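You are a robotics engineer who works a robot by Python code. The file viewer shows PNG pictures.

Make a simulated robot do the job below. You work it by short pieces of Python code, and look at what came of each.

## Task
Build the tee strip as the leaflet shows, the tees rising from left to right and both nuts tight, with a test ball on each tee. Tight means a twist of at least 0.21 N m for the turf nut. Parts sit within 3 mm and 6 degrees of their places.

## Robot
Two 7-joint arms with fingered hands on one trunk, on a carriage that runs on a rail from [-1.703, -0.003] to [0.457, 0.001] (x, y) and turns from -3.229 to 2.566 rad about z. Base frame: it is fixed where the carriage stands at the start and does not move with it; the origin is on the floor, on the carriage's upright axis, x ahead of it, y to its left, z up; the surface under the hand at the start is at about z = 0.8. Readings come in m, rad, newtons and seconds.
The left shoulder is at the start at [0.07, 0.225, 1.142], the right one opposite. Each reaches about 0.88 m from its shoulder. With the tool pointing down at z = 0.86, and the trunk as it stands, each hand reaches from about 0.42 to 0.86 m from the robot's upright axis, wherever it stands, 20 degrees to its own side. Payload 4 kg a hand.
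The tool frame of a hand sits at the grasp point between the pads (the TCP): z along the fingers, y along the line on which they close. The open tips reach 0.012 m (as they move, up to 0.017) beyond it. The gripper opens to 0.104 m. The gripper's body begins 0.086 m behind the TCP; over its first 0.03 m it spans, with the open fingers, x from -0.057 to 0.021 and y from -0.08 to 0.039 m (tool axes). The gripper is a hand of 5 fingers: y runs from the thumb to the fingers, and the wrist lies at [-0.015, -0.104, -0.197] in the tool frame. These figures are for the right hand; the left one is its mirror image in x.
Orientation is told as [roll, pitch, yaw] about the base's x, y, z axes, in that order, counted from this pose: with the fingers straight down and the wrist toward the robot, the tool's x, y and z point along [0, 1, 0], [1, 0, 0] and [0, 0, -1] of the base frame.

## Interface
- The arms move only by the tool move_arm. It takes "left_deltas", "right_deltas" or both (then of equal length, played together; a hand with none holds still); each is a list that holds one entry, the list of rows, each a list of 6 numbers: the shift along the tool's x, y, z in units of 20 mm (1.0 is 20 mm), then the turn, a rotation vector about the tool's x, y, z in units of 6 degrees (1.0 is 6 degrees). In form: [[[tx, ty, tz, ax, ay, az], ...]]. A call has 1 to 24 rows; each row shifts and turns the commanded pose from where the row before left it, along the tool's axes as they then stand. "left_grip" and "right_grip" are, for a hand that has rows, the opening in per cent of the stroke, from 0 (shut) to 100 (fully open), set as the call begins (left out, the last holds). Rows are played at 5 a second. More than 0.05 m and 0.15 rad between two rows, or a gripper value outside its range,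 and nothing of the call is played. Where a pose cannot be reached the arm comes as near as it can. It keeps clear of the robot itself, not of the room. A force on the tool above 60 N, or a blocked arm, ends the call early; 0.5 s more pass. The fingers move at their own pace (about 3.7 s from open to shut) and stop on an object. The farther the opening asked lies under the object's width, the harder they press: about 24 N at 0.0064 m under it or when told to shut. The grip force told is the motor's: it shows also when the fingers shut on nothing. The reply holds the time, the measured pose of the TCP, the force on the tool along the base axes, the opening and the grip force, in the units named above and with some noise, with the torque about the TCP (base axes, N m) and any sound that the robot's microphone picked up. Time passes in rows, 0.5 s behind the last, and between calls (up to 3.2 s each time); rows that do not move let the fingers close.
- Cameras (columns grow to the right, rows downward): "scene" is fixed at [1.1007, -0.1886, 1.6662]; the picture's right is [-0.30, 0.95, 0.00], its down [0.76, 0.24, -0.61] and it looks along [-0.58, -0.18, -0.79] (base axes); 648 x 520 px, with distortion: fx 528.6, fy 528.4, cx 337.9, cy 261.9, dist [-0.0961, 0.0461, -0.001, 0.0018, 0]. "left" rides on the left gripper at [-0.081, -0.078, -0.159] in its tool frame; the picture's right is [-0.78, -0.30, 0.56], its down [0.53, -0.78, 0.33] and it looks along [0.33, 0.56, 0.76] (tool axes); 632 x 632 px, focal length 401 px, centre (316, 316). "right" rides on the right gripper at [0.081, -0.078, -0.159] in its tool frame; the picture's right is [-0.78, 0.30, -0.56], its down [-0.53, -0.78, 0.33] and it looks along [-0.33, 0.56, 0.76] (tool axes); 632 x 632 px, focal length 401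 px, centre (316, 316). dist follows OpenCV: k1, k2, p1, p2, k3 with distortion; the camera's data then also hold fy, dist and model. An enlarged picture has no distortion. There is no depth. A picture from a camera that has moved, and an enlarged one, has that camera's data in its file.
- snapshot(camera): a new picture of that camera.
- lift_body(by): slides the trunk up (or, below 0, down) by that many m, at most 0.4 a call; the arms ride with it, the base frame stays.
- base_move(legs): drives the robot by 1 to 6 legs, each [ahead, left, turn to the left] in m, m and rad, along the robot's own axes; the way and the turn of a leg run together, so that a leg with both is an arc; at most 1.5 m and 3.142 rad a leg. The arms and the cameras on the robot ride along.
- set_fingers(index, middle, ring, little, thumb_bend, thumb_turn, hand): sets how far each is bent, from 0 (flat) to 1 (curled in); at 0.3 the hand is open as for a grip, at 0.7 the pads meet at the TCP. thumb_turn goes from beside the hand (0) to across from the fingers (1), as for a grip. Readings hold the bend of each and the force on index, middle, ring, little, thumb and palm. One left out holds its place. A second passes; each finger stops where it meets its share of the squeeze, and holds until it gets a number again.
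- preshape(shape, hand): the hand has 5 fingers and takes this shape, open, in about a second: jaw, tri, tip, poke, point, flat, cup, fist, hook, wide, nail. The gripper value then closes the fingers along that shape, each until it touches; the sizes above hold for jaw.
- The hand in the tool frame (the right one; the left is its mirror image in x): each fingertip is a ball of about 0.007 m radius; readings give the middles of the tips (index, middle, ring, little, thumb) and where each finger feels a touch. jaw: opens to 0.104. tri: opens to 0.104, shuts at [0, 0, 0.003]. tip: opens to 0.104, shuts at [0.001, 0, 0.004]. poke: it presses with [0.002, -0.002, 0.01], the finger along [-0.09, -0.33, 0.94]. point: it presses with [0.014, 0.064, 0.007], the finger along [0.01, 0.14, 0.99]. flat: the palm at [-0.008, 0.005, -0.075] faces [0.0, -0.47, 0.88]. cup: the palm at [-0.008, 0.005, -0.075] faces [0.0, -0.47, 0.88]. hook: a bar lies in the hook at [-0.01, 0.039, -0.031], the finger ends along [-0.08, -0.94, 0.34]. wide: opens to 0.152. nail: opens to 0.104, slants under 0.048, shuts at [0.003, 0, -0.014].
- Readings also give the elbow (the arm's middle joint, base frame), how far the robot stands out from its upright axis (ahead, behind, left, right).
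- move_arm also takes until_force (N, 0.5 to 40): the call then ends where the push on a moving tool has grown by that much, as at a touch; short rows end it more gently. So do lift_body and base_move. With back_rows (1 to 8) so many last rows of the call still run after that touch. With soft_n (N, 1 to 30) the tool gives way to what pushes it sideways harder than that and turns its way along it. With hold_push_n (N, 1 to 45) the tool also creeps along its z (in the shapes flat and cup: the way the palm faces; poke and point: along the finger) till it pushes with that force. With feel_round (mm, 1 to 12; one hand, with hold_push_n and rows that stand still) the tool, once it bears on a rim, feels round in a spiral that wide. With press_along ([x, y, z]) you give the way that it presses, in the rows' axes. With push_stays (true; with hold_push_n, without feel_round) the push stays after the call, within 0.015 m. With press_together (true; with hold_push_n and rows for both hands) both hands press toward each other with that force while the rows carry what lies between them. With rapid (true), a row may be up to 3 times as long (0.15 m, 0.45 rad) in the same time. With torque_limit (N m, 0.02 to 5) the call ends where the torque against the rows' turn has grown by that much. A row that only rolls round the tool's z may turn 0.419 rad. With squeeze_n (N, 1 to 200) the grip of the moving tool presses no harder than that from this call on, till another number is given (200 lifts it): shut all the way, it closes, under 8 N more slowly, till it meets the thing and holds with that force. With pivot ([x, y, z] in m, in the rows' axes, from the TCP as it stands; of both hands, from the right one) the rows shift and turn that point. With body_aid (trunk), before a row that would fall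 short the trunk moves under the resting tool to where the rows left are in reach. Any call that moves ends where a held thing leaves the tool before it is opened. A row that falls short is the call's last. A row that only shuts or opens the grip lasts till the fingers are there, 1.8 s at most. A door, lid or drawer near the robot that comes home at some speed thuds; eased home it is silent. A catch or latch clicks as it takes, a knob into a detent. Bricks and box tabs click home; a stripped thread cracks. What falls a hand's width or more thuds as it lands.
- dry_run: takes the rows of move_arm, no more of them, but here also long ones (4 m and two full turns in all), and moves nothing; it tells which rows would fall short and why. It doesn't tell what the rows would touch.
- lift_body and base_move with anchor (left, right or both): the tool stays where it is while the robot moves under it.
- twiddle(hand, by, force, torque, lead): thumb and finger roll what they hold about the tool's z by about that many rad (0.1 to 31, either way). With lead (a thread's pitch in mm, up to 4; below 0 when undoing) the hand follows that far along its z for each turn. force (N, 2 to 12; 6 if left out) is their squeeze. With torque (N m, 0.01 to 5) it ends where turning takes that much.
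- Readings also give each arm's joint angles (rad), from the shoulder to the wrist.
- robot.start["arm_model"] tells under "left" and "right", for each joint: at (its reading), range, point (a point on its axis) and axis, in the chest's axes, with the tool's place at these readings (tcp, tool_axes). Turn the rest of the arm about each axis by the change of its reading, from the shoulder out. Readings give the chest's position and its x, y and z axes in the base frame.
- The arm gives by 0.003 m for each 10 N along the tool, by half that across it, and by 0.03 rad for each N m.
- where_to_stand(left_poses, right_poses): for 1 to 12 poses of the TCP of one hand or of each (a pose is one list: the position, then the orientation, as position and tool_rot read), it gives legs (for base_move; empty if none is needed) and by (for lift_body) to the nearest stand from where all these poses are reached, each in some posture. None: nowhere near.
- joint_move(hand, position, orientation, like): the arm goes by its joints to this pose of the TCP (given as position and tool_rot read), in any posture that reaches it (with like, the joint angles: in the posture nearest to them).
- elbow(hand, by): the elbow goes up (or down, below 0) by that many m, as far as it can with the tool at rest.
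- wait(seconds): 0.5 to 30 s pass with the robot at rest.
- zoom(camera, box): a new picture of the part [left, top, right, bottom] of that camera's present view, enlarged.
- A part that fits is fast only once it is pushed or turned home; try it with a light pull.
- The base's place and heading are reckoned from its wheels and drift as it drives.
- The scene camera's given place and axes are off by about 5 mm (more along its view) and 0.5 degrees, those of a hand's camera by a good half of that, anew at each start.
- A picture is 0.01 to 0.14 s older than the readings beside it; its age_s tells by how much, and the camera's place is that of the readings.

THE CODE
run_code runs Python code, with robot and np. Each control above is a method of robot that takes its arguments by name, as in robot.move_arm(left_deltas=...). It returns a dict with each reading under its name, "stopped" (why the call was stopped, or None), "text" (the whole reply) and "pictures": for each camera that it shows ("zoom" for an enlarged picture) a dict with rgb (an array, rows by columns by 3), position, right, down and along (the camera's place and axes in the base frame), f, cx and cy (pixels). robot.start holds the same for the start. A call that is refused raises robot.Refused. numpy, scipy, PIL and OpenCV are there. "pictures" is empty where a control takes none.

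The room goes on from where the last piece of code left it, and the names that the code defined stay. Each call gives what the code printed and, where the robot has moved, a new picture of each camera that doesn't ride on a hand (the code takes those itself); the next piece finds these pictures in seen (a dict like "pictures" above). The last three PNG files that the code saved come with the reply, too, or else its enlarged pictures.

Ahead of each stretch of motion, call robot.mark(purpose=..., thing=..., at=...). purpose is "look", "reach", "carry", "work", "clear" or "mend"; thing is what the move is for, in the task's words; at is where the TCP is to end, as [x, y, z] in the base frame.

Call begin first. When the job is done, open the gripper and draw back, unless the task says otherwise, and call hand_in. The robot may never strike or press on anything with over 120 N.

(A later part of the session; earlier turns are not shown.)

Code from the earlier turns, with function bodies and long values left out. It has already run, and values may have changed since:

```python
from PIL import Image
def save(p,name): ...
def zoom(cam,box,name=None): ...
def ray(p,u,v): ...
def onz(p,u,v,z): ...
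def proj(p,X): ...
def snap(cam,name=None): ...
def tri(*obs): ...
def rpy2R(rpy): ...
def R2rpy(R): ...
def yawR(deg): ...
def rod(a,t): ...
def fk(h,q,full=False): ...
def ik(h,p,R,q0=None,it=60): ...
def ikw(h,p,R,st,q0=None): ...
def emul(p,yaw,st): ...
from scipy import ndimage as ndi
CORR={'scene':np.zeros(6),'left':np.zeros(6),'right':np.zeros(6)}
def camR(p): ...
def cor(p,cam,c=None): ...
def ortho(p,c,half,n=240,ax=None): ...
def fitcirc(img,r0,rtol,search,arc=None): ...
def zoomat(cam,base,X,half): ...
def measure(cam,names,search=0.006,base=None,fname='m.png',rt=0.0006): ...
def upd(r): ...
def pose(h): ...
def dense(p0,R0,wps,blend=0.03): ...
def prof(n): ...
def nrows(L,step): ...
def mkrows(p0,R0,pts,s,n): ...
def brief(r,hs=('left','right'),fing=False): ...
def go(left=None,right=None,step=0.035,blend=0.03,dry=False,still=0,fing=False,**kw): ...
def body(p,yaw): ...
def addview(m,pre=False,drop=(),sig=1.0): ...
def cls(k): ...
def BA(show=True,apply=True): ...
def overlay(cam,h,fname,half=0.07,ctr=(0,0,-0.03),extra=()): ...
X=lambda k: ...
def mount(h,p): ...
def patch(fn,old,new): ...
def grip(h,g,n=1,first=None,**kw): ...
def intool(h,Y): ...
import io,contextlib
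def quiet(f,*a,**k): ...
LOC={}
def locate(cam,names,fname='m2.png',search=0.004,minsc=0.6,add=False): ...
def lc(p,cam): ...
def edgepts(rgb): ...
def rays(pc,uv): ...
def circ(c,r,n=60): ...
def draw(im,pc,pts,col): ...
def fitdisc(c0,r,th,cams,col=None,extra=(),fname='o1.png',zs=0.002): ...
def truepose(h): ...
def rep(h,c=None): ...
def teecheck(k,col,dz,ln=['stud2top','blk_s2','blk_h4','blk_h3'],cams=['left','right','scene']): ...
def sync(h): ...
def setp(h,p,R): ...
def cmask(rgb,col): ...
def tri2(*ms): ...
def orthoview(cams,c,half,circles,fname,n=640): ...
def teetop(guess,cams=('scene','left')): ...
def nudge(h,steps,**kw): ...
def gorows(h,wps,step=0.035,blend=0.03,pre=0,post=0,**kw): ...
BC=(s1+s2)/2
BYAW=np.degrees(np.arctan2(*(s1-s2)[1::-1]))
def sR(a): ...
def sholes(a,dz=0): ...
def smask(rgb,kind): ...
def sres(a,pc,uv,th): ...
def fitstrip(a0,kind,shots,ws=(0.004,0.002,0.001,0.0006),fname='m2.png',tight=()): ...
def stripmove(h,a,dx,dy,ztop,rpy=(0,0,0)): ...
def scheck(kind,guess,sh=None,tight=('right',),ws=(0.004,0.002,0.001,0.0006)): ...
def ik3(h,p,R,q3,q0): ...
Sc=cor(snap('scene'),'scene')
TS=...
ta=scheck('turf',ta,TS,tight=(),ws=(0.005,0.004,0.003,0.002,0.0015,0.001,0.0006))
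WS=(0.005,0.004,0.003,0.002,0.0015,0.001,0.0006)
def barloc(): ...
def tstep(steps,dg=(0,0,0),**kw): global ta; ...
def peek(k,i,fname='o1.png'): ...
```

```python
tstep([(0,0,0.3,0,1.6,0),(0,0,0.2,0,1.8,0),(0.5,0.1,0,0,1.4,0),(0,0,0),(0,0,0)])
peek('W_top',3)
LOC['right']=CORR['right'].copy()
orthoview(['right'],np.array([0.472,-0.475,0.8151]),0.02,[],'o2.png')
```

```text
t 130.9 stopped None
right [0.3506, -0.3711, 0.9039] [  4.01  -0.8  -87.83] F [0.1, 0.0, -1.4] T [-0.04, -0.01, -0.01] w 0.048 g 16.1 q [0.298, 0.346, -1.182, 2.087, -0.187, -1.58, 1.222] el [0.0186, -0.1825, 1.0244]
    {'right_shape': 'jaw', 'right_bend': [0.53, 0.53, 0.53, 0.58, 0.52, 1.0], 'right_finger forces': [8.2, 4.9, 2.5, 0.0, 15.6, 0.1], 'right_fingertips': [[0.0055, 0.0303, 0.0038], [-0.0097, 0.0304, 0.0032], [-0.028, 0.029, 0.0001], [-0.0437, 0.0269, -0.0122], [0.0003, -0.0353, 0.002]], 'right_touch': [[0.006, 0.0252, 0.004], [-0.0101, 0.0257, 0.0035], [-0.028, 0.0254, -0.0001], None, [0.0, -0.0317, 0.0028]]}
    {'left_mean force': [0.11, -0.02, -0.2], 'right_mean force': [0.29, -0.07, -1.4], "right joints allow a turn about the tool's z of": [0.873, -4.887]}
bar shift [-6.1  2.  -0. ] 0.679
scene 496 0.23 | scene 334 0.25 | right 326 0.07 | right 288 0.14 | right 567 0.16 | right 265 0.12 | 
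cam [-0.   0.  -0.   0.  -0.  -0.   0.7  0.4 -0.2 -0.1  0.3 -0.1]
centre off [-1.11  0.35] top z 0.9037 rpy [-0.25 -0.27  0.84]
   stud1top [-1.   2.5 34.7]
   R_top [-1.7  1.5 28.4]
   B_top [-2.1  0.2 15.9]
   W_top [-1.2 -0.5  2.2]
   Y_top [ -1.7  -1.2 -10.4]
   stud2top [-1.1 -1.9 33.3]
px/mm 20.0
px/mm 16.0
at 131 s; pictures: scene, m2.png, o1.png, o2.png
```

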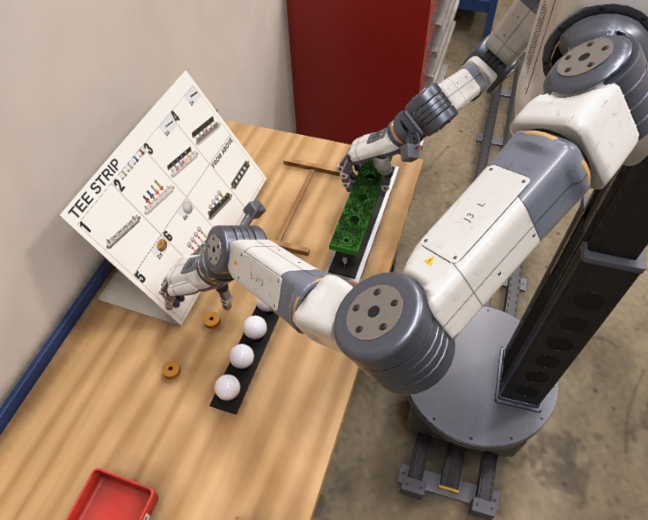

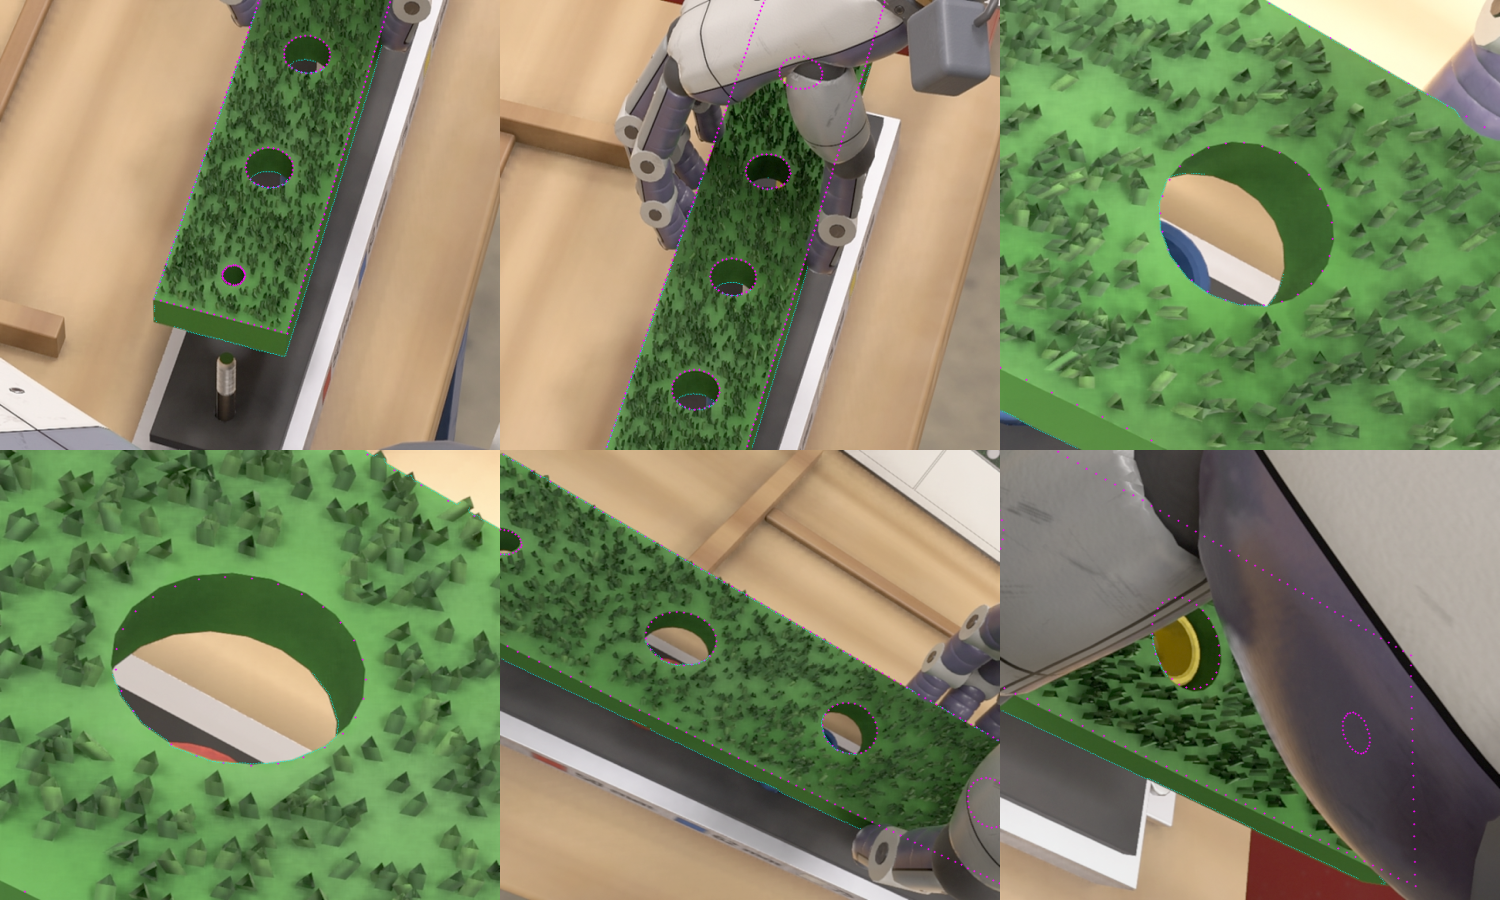

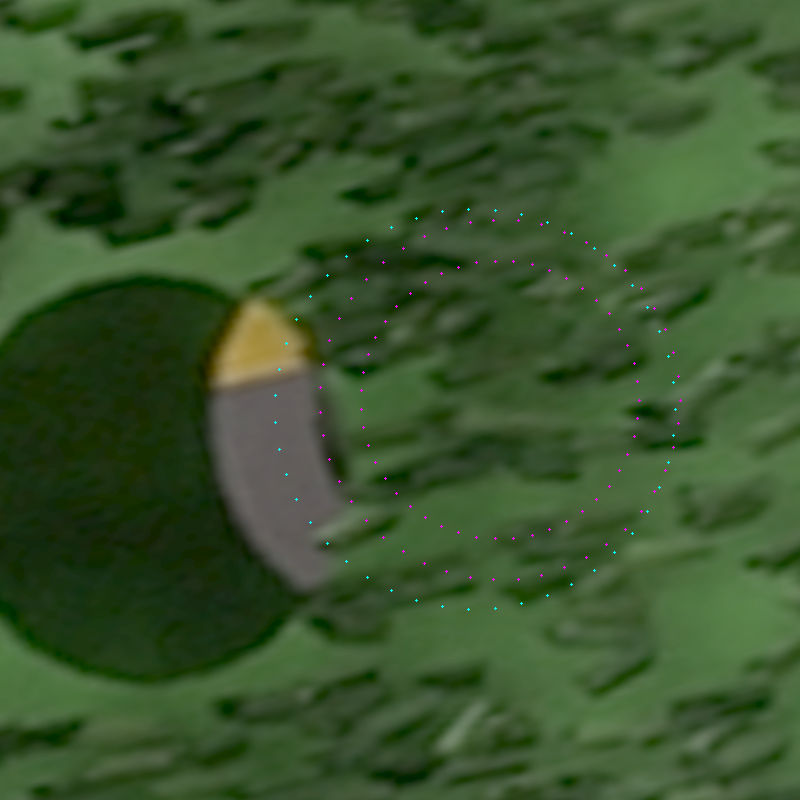

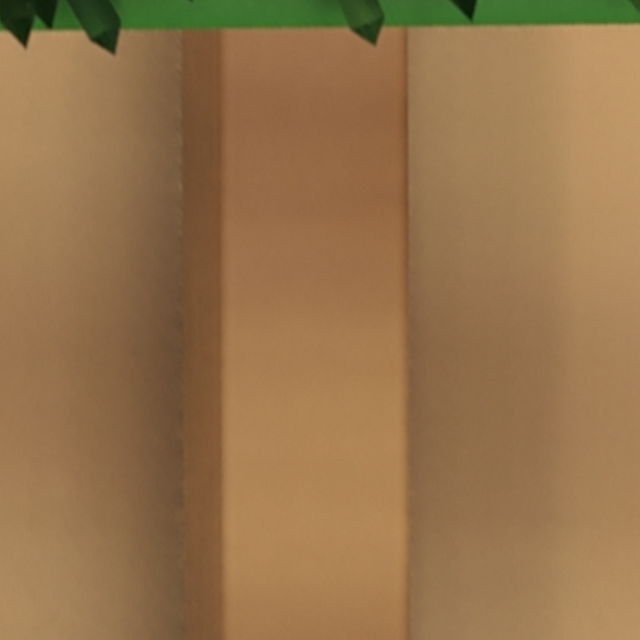

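```python
import re
def barx():
    c=np.array([0.4775,-0.505,0.8151]);z=zoomat('right',snap('right'),c,0.02);im=ortho(cor(z,'right'),c,(0.004,0.012),160)[0].astype(float)
    ok=~smask(im.astype(np.uint8),'turf').any(1);pr=((im[...,0]-im[...,1])/(im[...,0]+im[...,1]))[ok].mean(0)
    g=ndi.gaussian_filter1d(pr,2,order=1);j=g[8:-8].argmin()+8;return -(j-79.5)*5e-5,camR(z),ok.mean()
def tfit(g):
    global ta
    buf=io.StringIO()
    with contextlib.redirect_stdout(buf): a=scheck('turf',g,TS,tight=(),ws=WS)
    txt=buf.getvalue();print(txt.split('\n')[0]);cv=np.array([float(v) for v in re.search(r'cam \[(.*?)\]',txt).group(1).split()])*1e-3
    dx,M,ok=barx();fx=(M@cv[6:9])[0]+np.cross(M@cv[9:],[0.04,-0.2,-0.23])[0];d=dx-fx
    sd=a[:3]-Sc['position'];a=a.copy();a[:3]+=sd/sd[0]*d;ta=a
    print('bar',round(dx*1e3,2),'fit',round(fx*1e3,2),'ok',round(ok,2),'centre',np.round((a[:2]-BC[:2])*1e3,2),'top',round(a[2],4),'rpy',np.round(np.degrees(a[3:])-[0,0,BYAW],2))
    for k,q in zip(['stud1top','R_top','B_top','W_top','Y_top','stud2top'],sholes(a,-0.014)): print('  ',k,np.round((q-X(k))*1e3,1))
def tstep(steps,**kw):
    p0=pose('right')[0];r=nudge('right',steps,**kw);g=ta.copy();g[:3]+=pose('right')[0]-p0
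    for s in steps:
        if len(s)>3: g[3:]+=np.radians(s[3:])
    tfit(g)
tfit(ta)
robot.mark(purpose='carry',thing='turf strip',at=[0.352,-0.371,0.835])
tstep([(0.1,0,-0.8,0,0,-0.6),(0,0,-1.5),(0,0,-2),(0,0,-2.5),(0,0,-3),(0,0,-2.5),(0,0,-1.5)],until_force=2.5)
peek('W_top',3)
```

```text
scene 494 0.23 | scene 334 0.25 | right 334 0.07 | right 290 0.15 | right 557 0.17 | right 270 0.11 | 
bar -0.18 fit -0.9 ok 1.0 centre [-0.46  0.56] top 0.9045 rpy [-0.2  -0.28  0.84]
   stud1top [-0.3  2.7 35.6]
   R_top [-1.1  1.7 29.3]
   B_top [-1.5  0.5 16.7]
   W_top [-0.6 -0.2  3. ]
   Y_top [-1.1 -1.  -9.6]
   stud2top [-0.5 -1.7 34.1]
t 132.8 stopped None
right [0.3505, -0.3725, 0.8898] [  3.95  -0.8  -88.41] F [0.0, 0.4, -1.3] T [-0.02, 0.02, -0.02] w 0.048 g 16.4 q [0.284, 0.347, -1.187, 2.054, -0.204, -1.545, 1.239] el [0.0151, -0.1753, 1.0227]
    {'right_shape': 'jaw', 'right_bend': [0.52, 0.53, 0.53, 0.58, 0.52, 1.0], 'right_finger forces': [8.4, 4.0, 2.6, 0.1, 15.0, 0.0], 'right_fingertips': [[0.0055, 0.0303, 0.0038], [-0.0109, 0.03, 0.0028], [-0.0274, 0.0297, 0.0005], [-0.0437, 0.0269, -0.0122], [0.0013, -0.0362, 0.0035]], 'right_touch': [[0.0063, 0.0241, 0.0037], [-0.0109, 0.0253, 0.0025], [-0.0268, 0.0244, -0.0005], None, [-0.0008, -0.0313, 0.0027]]}
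    {"right joints allow a turn about the tool's z of": [0.873, -4.887]}
scene 466 0.2 | scene 334 0.19 | right 326 0.09 | right 298 0.12 | right 561 0.17 | right 268 0.11 | 
bar -0.28 fit -0.87 ok 1.0 centre [-0.24  0.41] top 0.8907 rpy [ 0.06 -0.09 -0.47]
   stud1top [-0.1 -0.8 21.2]
   R_top [-0.9 -0.5 15.1]
   B_top [-1.3 -0.3  2.8]
   W_top [ -0.4   0.4 -10.7]
   Y_top [ -0.9   1.  -23.1]
   stud2top [-0.3  1.6 20.8]
px/mm 20.0
at 133 s; pictures: scene, m2.png, o1.png
```

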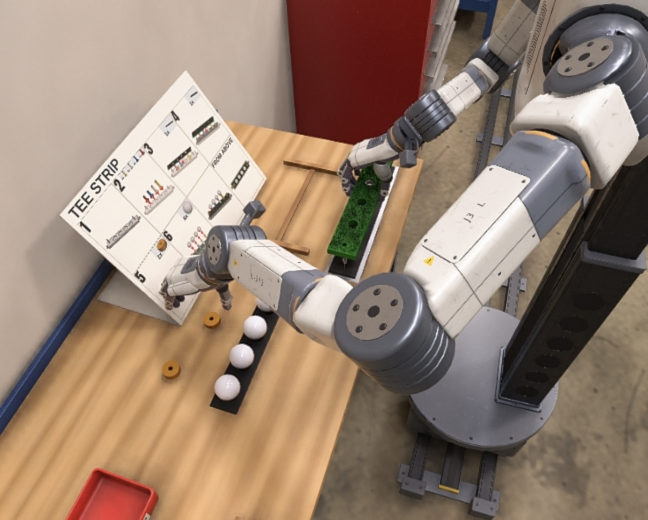

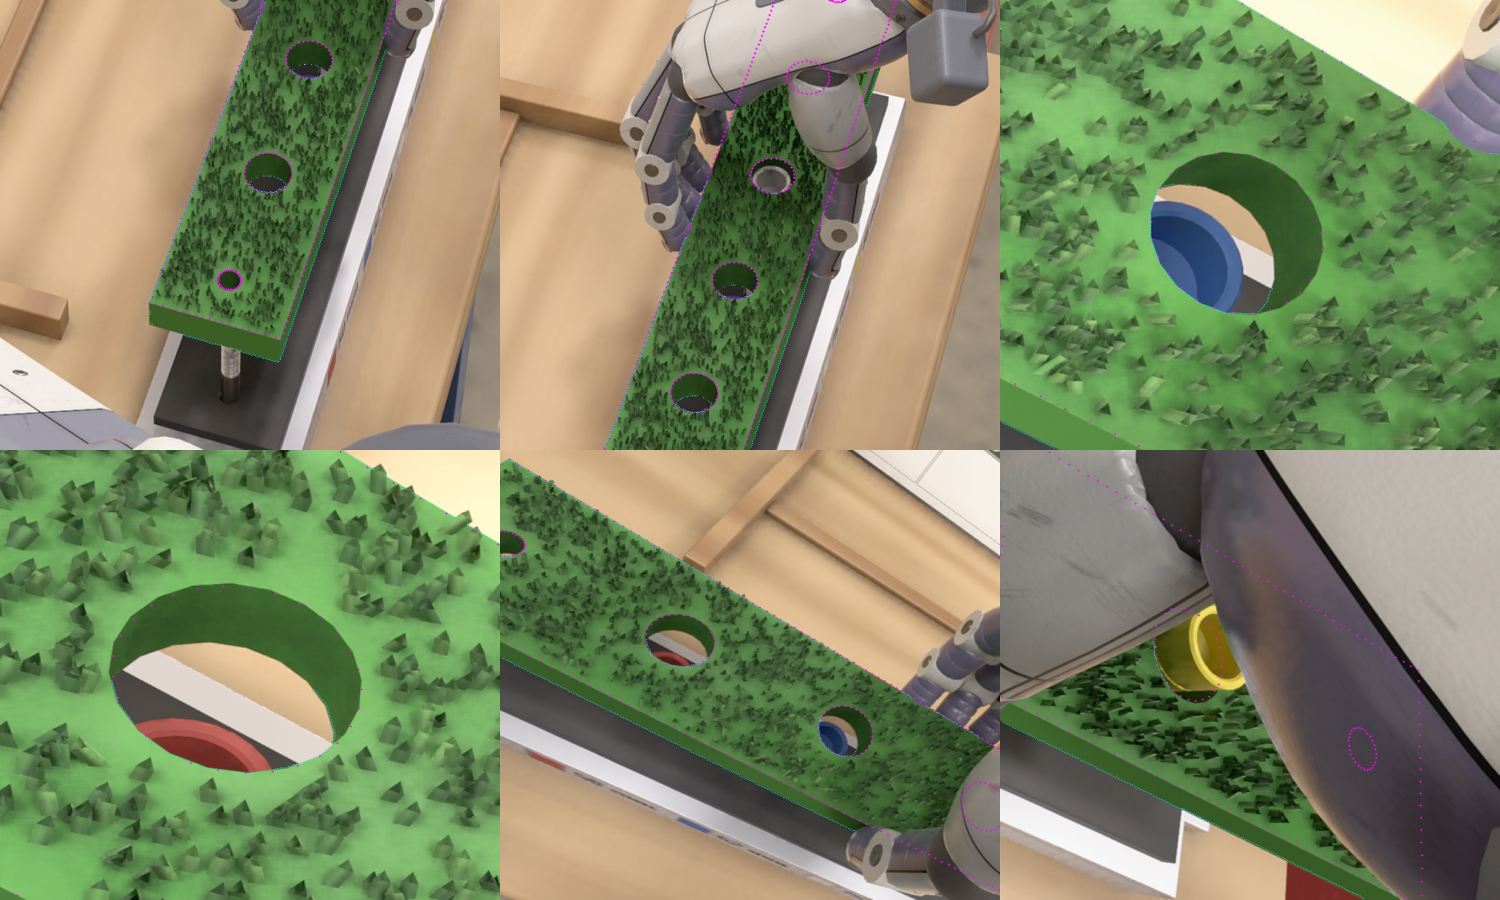

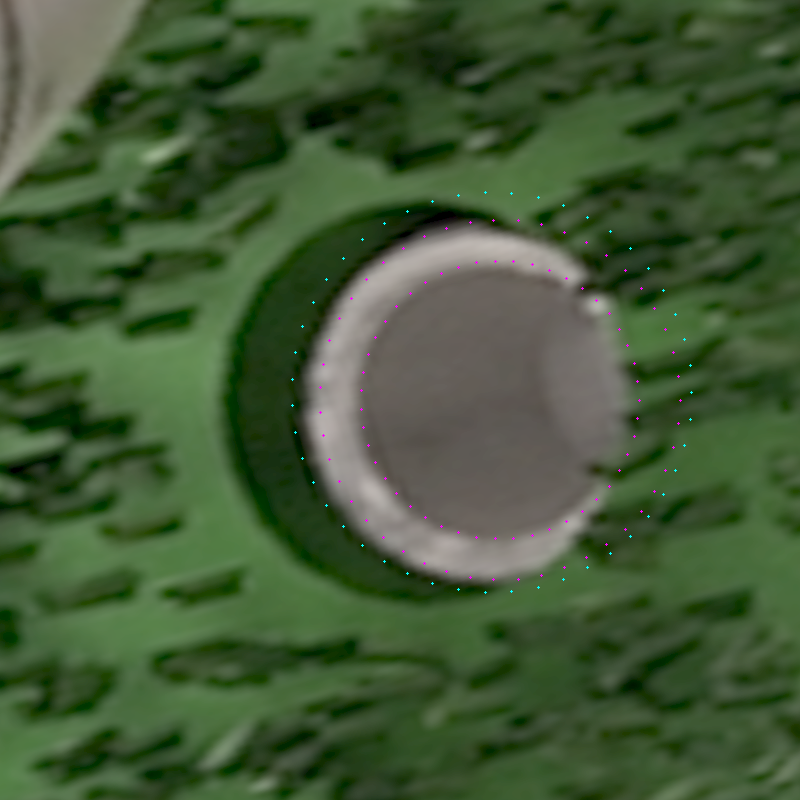

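```python
tstep([(0.9,0,-0.3,0,0,0.25),(0,0,-1.2),(0,0,-1.8),(0,0,-2.4),(0,0,-3),(0,0,-2.5),(0,0,-1.5)],until_force=2.5)
```

```text
t 134.6 stopped None
right [0.3505, -0.3721, 0.8756] [  3.95  -0.8  -88.41] F [-0.4, 0.3, -1.1] T [-0.02, 0.03, 0.01] w 0.048 g 15.9 q [0.272, 0.347, -1.192, 2.018, -0.22, -1.504, 1.251] el [0.019, -0.1724, 1.0233]
    {'right_shape': 'jaw', 'right_bend': [0.52, 0.53, 0.53, 0.58, 0.52, 1.0], 'right_finger forces': [8.5, 4.2, 2.6, 0.0, 15.2, 0.1], 'right_fingertips': [[0.0055, 0.0303, 0.0038], [-0.0109, 0.03, 0.0028], [-0.028, 0.0293, -0.0003], [-0.0437, 0.0269, -0.0122], [-0.0009, -0.0359, 0.0023]], 'right_touch': [[0.0055, 0.0251, 0.0028], [-0.0116, 0.0244, 0.0036], [-0.0266, 0.0235, -0.0005], None, [-0.0004, -0.0312, 0.0024]]}
    {"right joints allow a turn about the tool's z of": [1.047, -4.887]}
scene 444 0.21 | scene 333 0.17 | right 310 0.09 | right 278 0.1 | right 618 0.22 | right 238 0.17 | 
bar -0.73 fit -0.62 ok 1.0 centre [0.96 0.17] top 0.8765 rpy [-0.15 -0.18 -0.45]
   stud1top [ 1.1 -1.   7.3]
   R_top [ 0.3 -0.8  1.1]
   B_top [ -0.1  -0.6 -11.4]
   W_top [  0.8   0.1 -25. ]
   Y_top [  0.3   0.7 -37.4]
   stud2top [0.9 1.3 6.3]
at 135 s; pictures: scene, m2.png
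```

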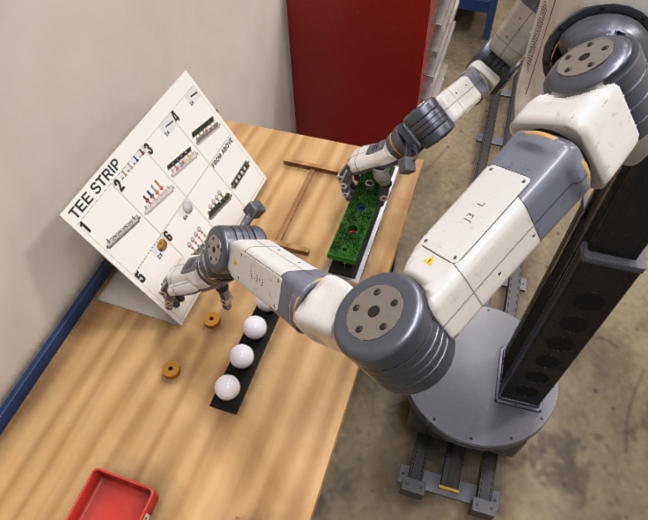

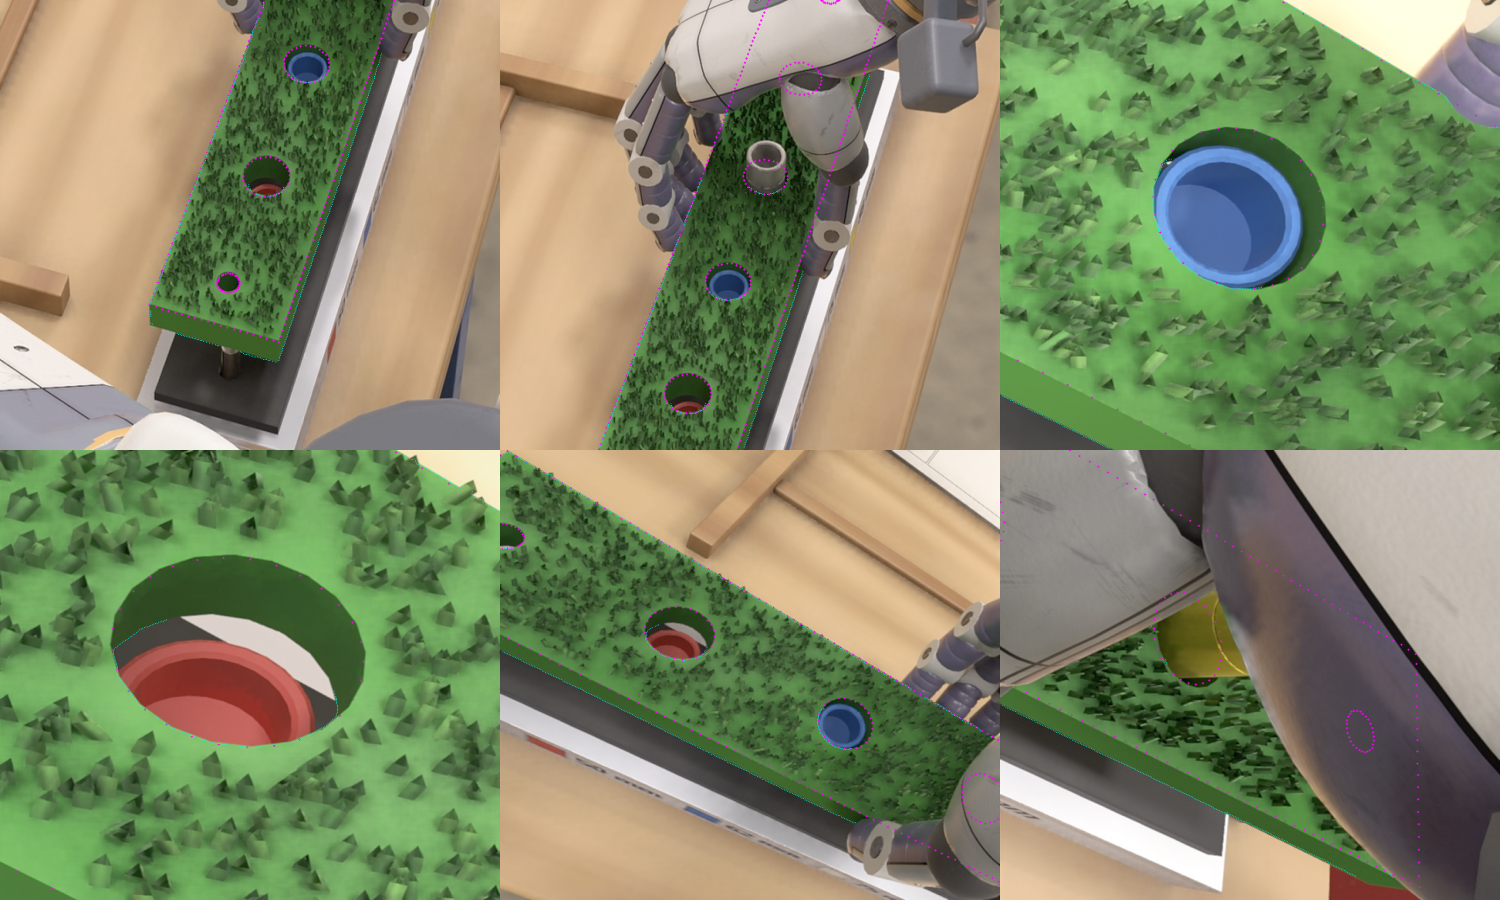

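```python
tstep([(-0.4,0,0,0,0,0.45),(0,0,-1.0),(0,0,-1.8),(-0.3,0,-1.7)],until_force=2.5)
```

```text
t 135.7 stopped None
right [0.3519, -0.3721, 0.872] [  4.07  -0.8  -87.95] F [0.0, 0.5, -1.8] T [-0.03, -0.01, -0.04] w 0.048 g 16.0 q [0.284, 0.358, -1.206, 2.011, -0.209, -1.492, 1.262] el [0.0137, -0.1758, 1.0221]
    {'right_shape': 'jaw', 'right_bend': [0.52, 0.53, 0.53, 0.58, 0.52, 1.0], 'right_finger forces': [8.4, 4.2, 2.6, 0.0, 15.2, 0.1], 'right_fingertips': [[0.0055, 0.0303, 0.0038], [-0.0109, 0.03, 0.0028], [-0.028, 0.0293, -0.0003], [-0.0437, 0.0269, -0.0122], [-0.0009, -0.0359, 0.0023]], 'right_touch': [[0.0063, 0.0248, 0.0038], [-0.0108, 0.0253, 0.0028], [-0.0268, 0.0241, 0.0004], None, [0.0001, -0.0299, 0.0032]]}
    {"right joints allow a turn about the tool's z of": [1.047, -4.887]}
scene 454 0.19 | scene 349 0.2 | right 322 0.08 | right 295 0.13 | right 608 0.18 | right 243 0.22 | 
bar 1.22 fit -0.12 ok 1.0 centre [ 0.61 -0.24] top 0.8735 rpy [-0.58 -0.24 -0.05]
   stud1top [ 0.8 -0.5  4.5]
   R_top [-0.  -0.6 -1.8]
   B_top [ -0.4  -0.9 -14.3]
   W_top [  0.5  -0.7 -28. ]
   Y_top [ -0.   -0.5 -40.5]
   stud2top [ 0.6 -0.3  3.2]
at 136 s; pictures: scene, m2.png
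```

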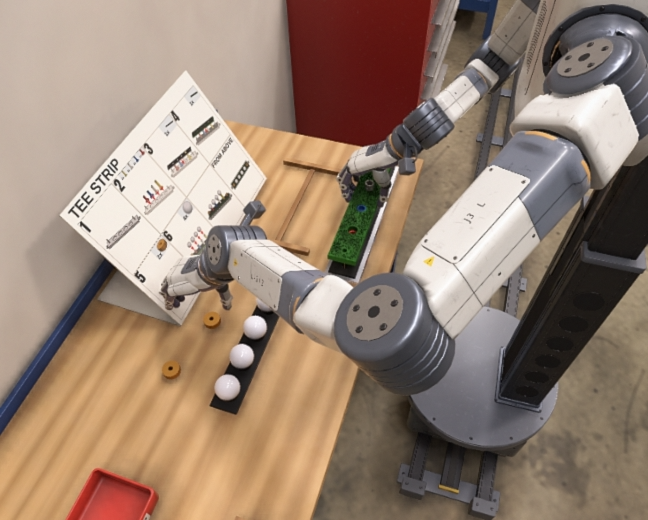

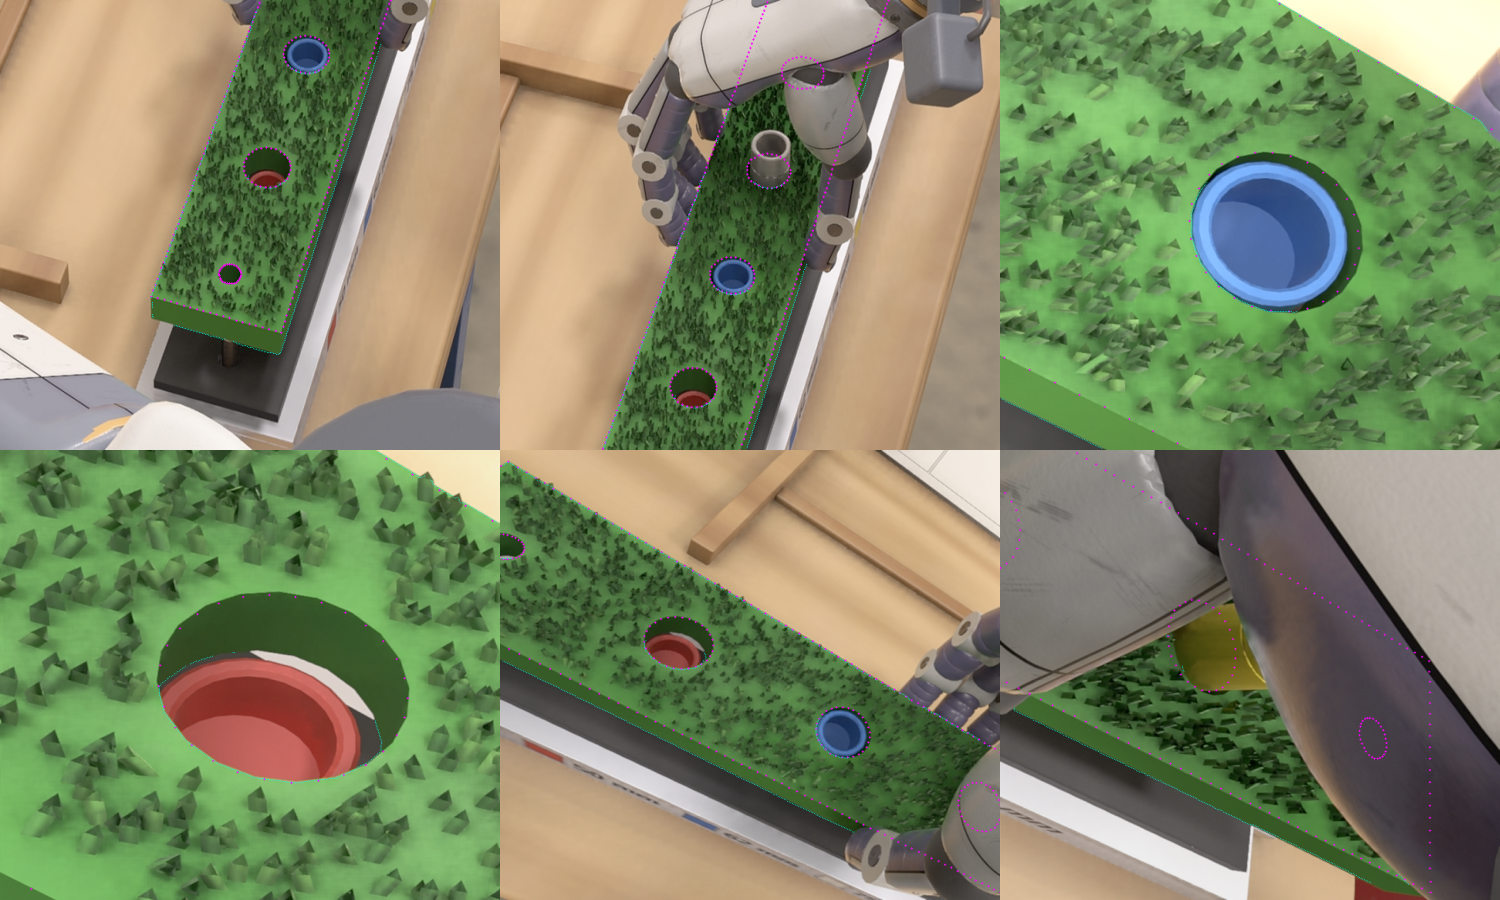

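```python
tstep([(-0.1,0.3,-1.2),(0,0,-1.8),(0,0,-2),(0,0,-2.2),(0,0,-2.2)],until_force=2.5)
```

```text
t 137.0 stopped None
right [0.3511, -0.3726, 0.8614] [  4.07  -0.8  -87.83] F [0.1, -0.1, -0.5] T [0.0, 0.02, 0.0] w 0.048 g 16.1 q [0.274, 0.36, -1.21, 1.984, -0.222, -1.463, 1.271] el [0.0126, -0.1734, 1.0225]
    {'right_shape': 'jaw', 'right_bend': [0.52, 0.53, 0.53, 0.58, 0.52, 1.0], 'right_finger forces': [8.4, 4.2, 2.7, 0.0, 15.3, 0.0], 'right_fingertips': [[0.0055, 0.0303, 0.0038], [-0.0109, 0.03, 0.0028], [-0.028, 0.0293, -0.0003], [-0.0437, 0.0269, -0.0122], [-0.0009, -0.0359, 0.0023]], 'right_touch': [[0.0059, 0.0252, 0.0046], [-0.0114, 0.0253, 0.0023], [-0.0265, 0.0244, 0.0001], None, [0.0001, -0.0312, 0.0029]]}
    {"right joints allow a turn about the tool's z of": [1.047, -4.887]}
scene 405 0.18 | scene 337 0.17 | right 313 0.06 | right 270 0.08 | right 594 0.14 | right 270 0.13 | 
bar -0.08 fit -0.62 ok 1.0 centre [0.21 0.02] top 0.8622 rpy [ 0.03  0.19 -0.03]
   stud1top [ 0.2 -0.1 -7.9]
   R_top [ -0.5  -0.2 -13.8]
   B_top [ -0.9  -0.5 -25.8]
   W_top [ -0.   -0.3 -39. ]
   Y_top [ -0.5  -0.1 -51. ]
   stud2top [ 0.1  0.1 -6.9]
at 137 s; pictures: scene, m2.png
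```

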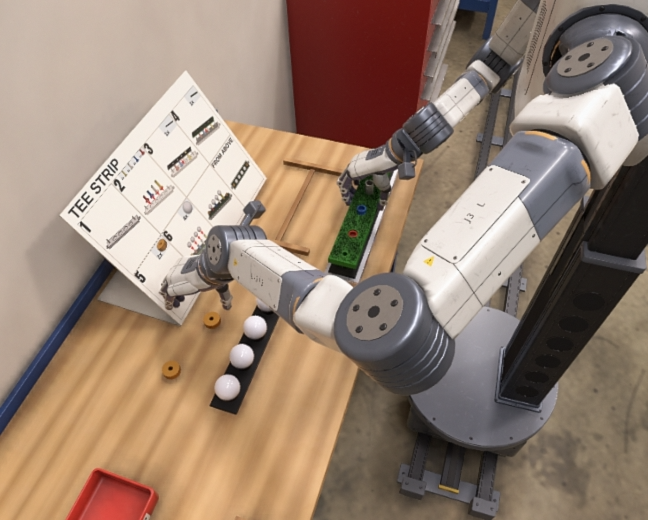

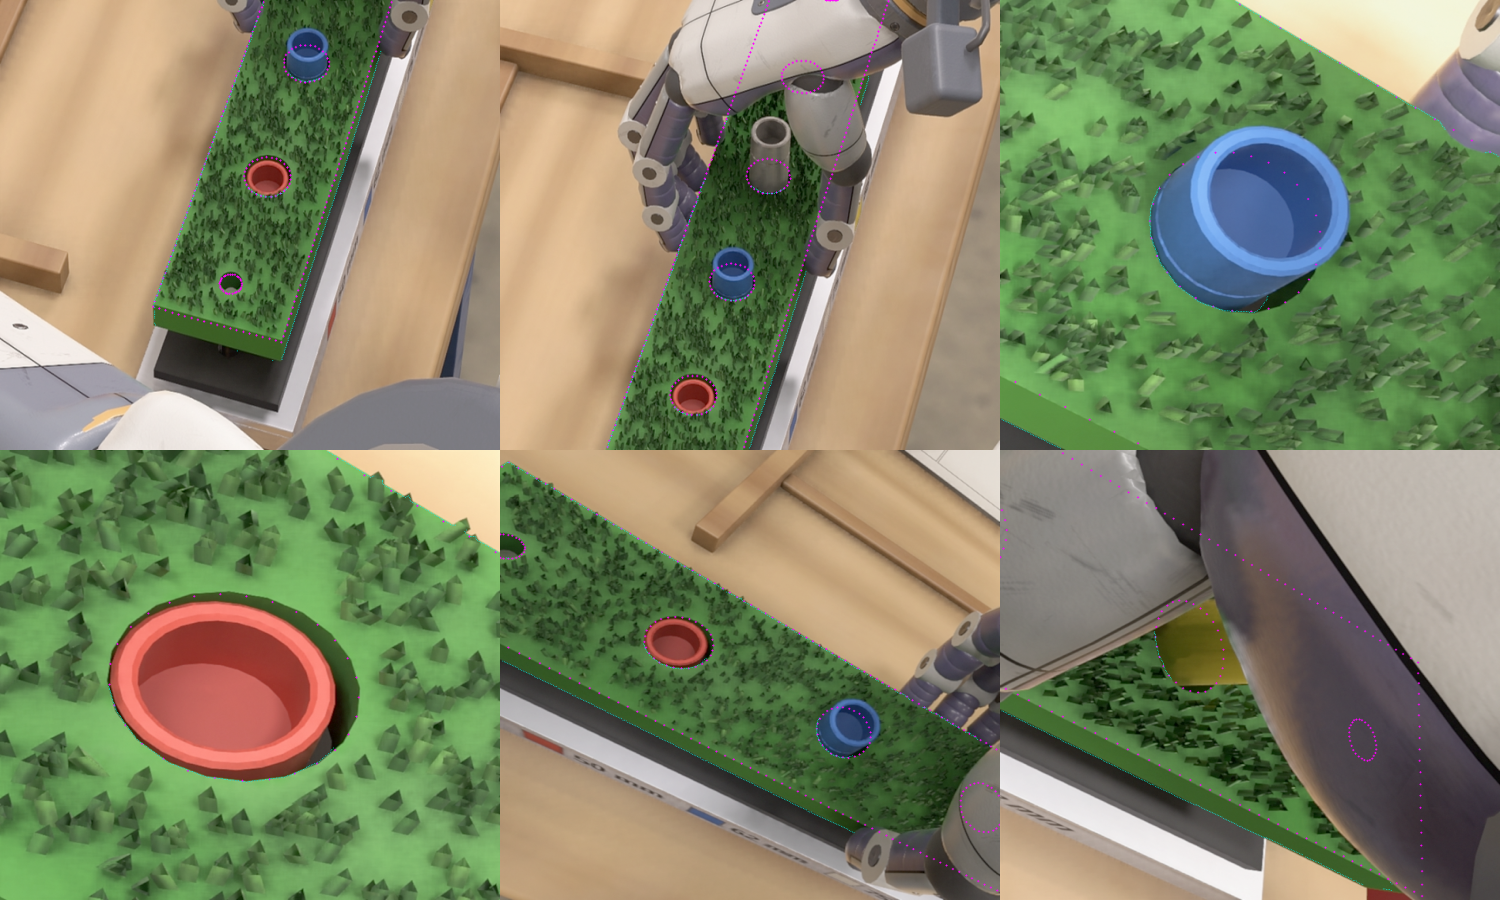

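```python
tstep([(0,0,-2.5),(0,0,-4),(0,0,-4.5),(0,0,-4.5),(0,0,-4.5),(0,0,-3.5),(0,0,-2.2),(0,0,-1.3),(0,0,-1.0)],until_force=5)
```

```text
t 138.7 stopped stopped in row 6 (right hand): the force on the tool changed by as much as was asked; the commanded pose now lies on the row's line, as far along as the tool got
right [0.3513, -0.3714, 0.848] [  4.07  -0.8  -87.95] F [0.5, -0.8, -0.6] T [-0.03, -0.04, -0.07] w 0.048 g 16.4 q [0.26, 0.358, -1.211, 1.95, -0.236, -1.426, 1.283] el [0.0125, -0.1693, 1.0222]
    {'right_shape': 'jaw', 'right_bend': [0.52, 0.53, 0.53, 0.58, 0.52, 1.0], 'right_finger forces': [8.5, 4.3, 2.9, 0.1, 15.5, 0.0], 'right_fingertips': [[0.0055, 0.0303, 0.0038], [-0.0109, 0.03, 0.0028], [-0.0276, 0.0302, -0.0001], [-0.0437, 0.0269, -0.0122], [-0.0009, -0.0359, 0.0023]], 'right_touch': [[0.0066, 0.0245, 0.0044], [-0.0108, 0.0251, 0.0031], [-0.028, 0.0239, -0.0001], None, [0.0, -0.0314, 0.0033]]}
    {"right joints allow a turn about the tool's z of": [1.047, -1.571], 'stopped in row 6 (right hand)': "the force on the tool changed by as much as was asked; the commanded pose now lies on the row's line, as far along as the tool got"}
scene 444 0.18 | scene 341 0.17 | right 317 0.08 | right 239 0.08 | right 614 0.11 | right 248 0.08 | 
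bar -0.43 fit -0.06 ok 1.0 centre [-0.36  0.09] top 0.8493 rpy [-0.3   0.15  0.26]
   stud1top [ -0.3   0.7 -20.8]
   R_top [ -1.1   0.3 -26.7]
   B_top [ -1.5  -0.4 -38.8]
   W_top [ -0.6  -0.4 -52. ]
   Y_top [ -1.1  -0.6 -64.1]
   stud2top [ -0.5  -0.7 -20. ]
at 139 s; pictures: scene, m2.png
```

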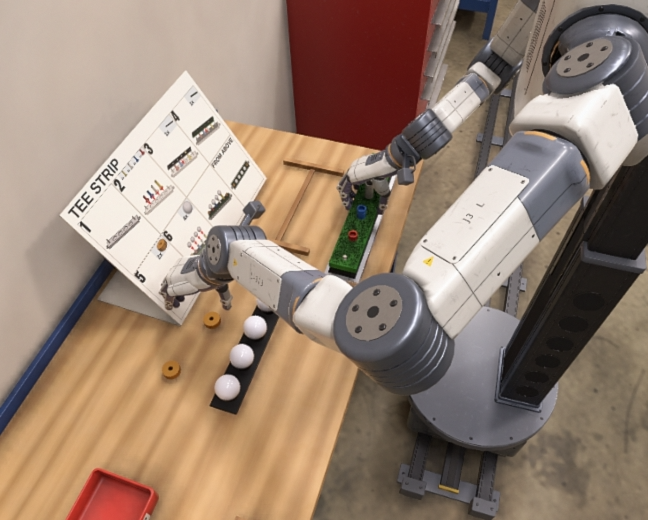

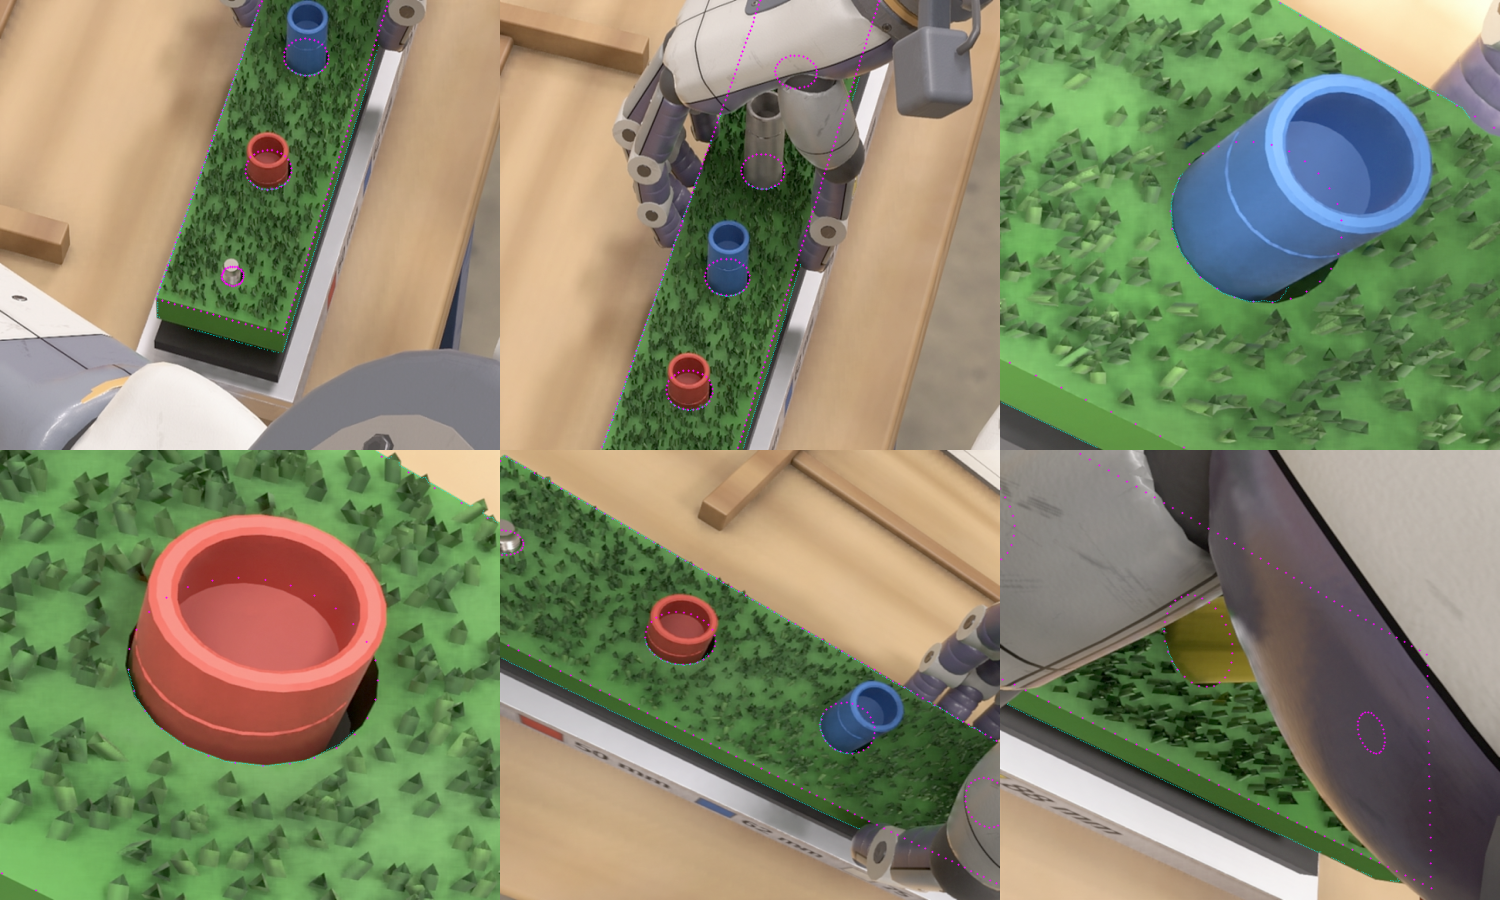

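```python
tstep([(0.7,0.1,-0.5,0,0,-0.35),(0,0,-2.5),(0,0,-3),(0,0,-3),(0,0,-2.5),(0,0,-1.8),(0,0,-1.5)],until_force=8)
```

```text
t 140.4 stopped None
right [0.351, -0.3714, 0.8339] [  4.07  -0.8  -87.95] F [-0.7, -0.7, -1.0] T [0.02, -0.02, -0.03] w 0.048 g 16.1 q [0.25, 0.354, -1.216, 1.911, -0.253, -1.388, 1.297] el [0.0175, -0.1688, 1.0177]
    {'right_shape': 'jaw', 'right_bend': [0.52, 0.53, 0.53, 0.58, 0.52, 1.0], 'right_finger forces': [8.7, 4.2, 2.5, 0.1, 15.3, 0.0], 'right_fingertips': [[0.0055, 0.0303, 0.0038], [-0.0109, 0.03, 0.0028], [-0.0286, 0.0294, -0.0003], [-0.0437, 0.0269, -0.0122], [-0.0009, -0.0359, 0.0023]], 'right_touch': [[0.0059, 0.0251, 0.0036], [-0.0104, 0.0249, 0.0029], [-0.0277, 0.024, 0.0], None, [0.0003, -0.0309, 0.0033]]}
    {"right joints allow a turn about the tool's z of": [1.222, -1.571]}
scene 364 0.28 | scene 321 0.24 | right 229 0.11 | right 257 0.11 | right 587 0.17 | right 269 0.04 | 
bar -0.73 fit -0.92 ok 1.0 centre [0.88 0.75] top 0.836 rpy [-0.09 -0.16  0.04]
   stud1top [  1.    0.8 -33.3]
   R_top [  0.2   0.6 -39.5]
   B_top [ -0.2   0.2 -51.9]
   W_top [  0.7   0.4 -65.4]
   Y_top [  0.2   0.5 -77.9]
   stud2top [  0.8   0.6 -34.1]
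at 140 s; pictures: scene, m2.png
```

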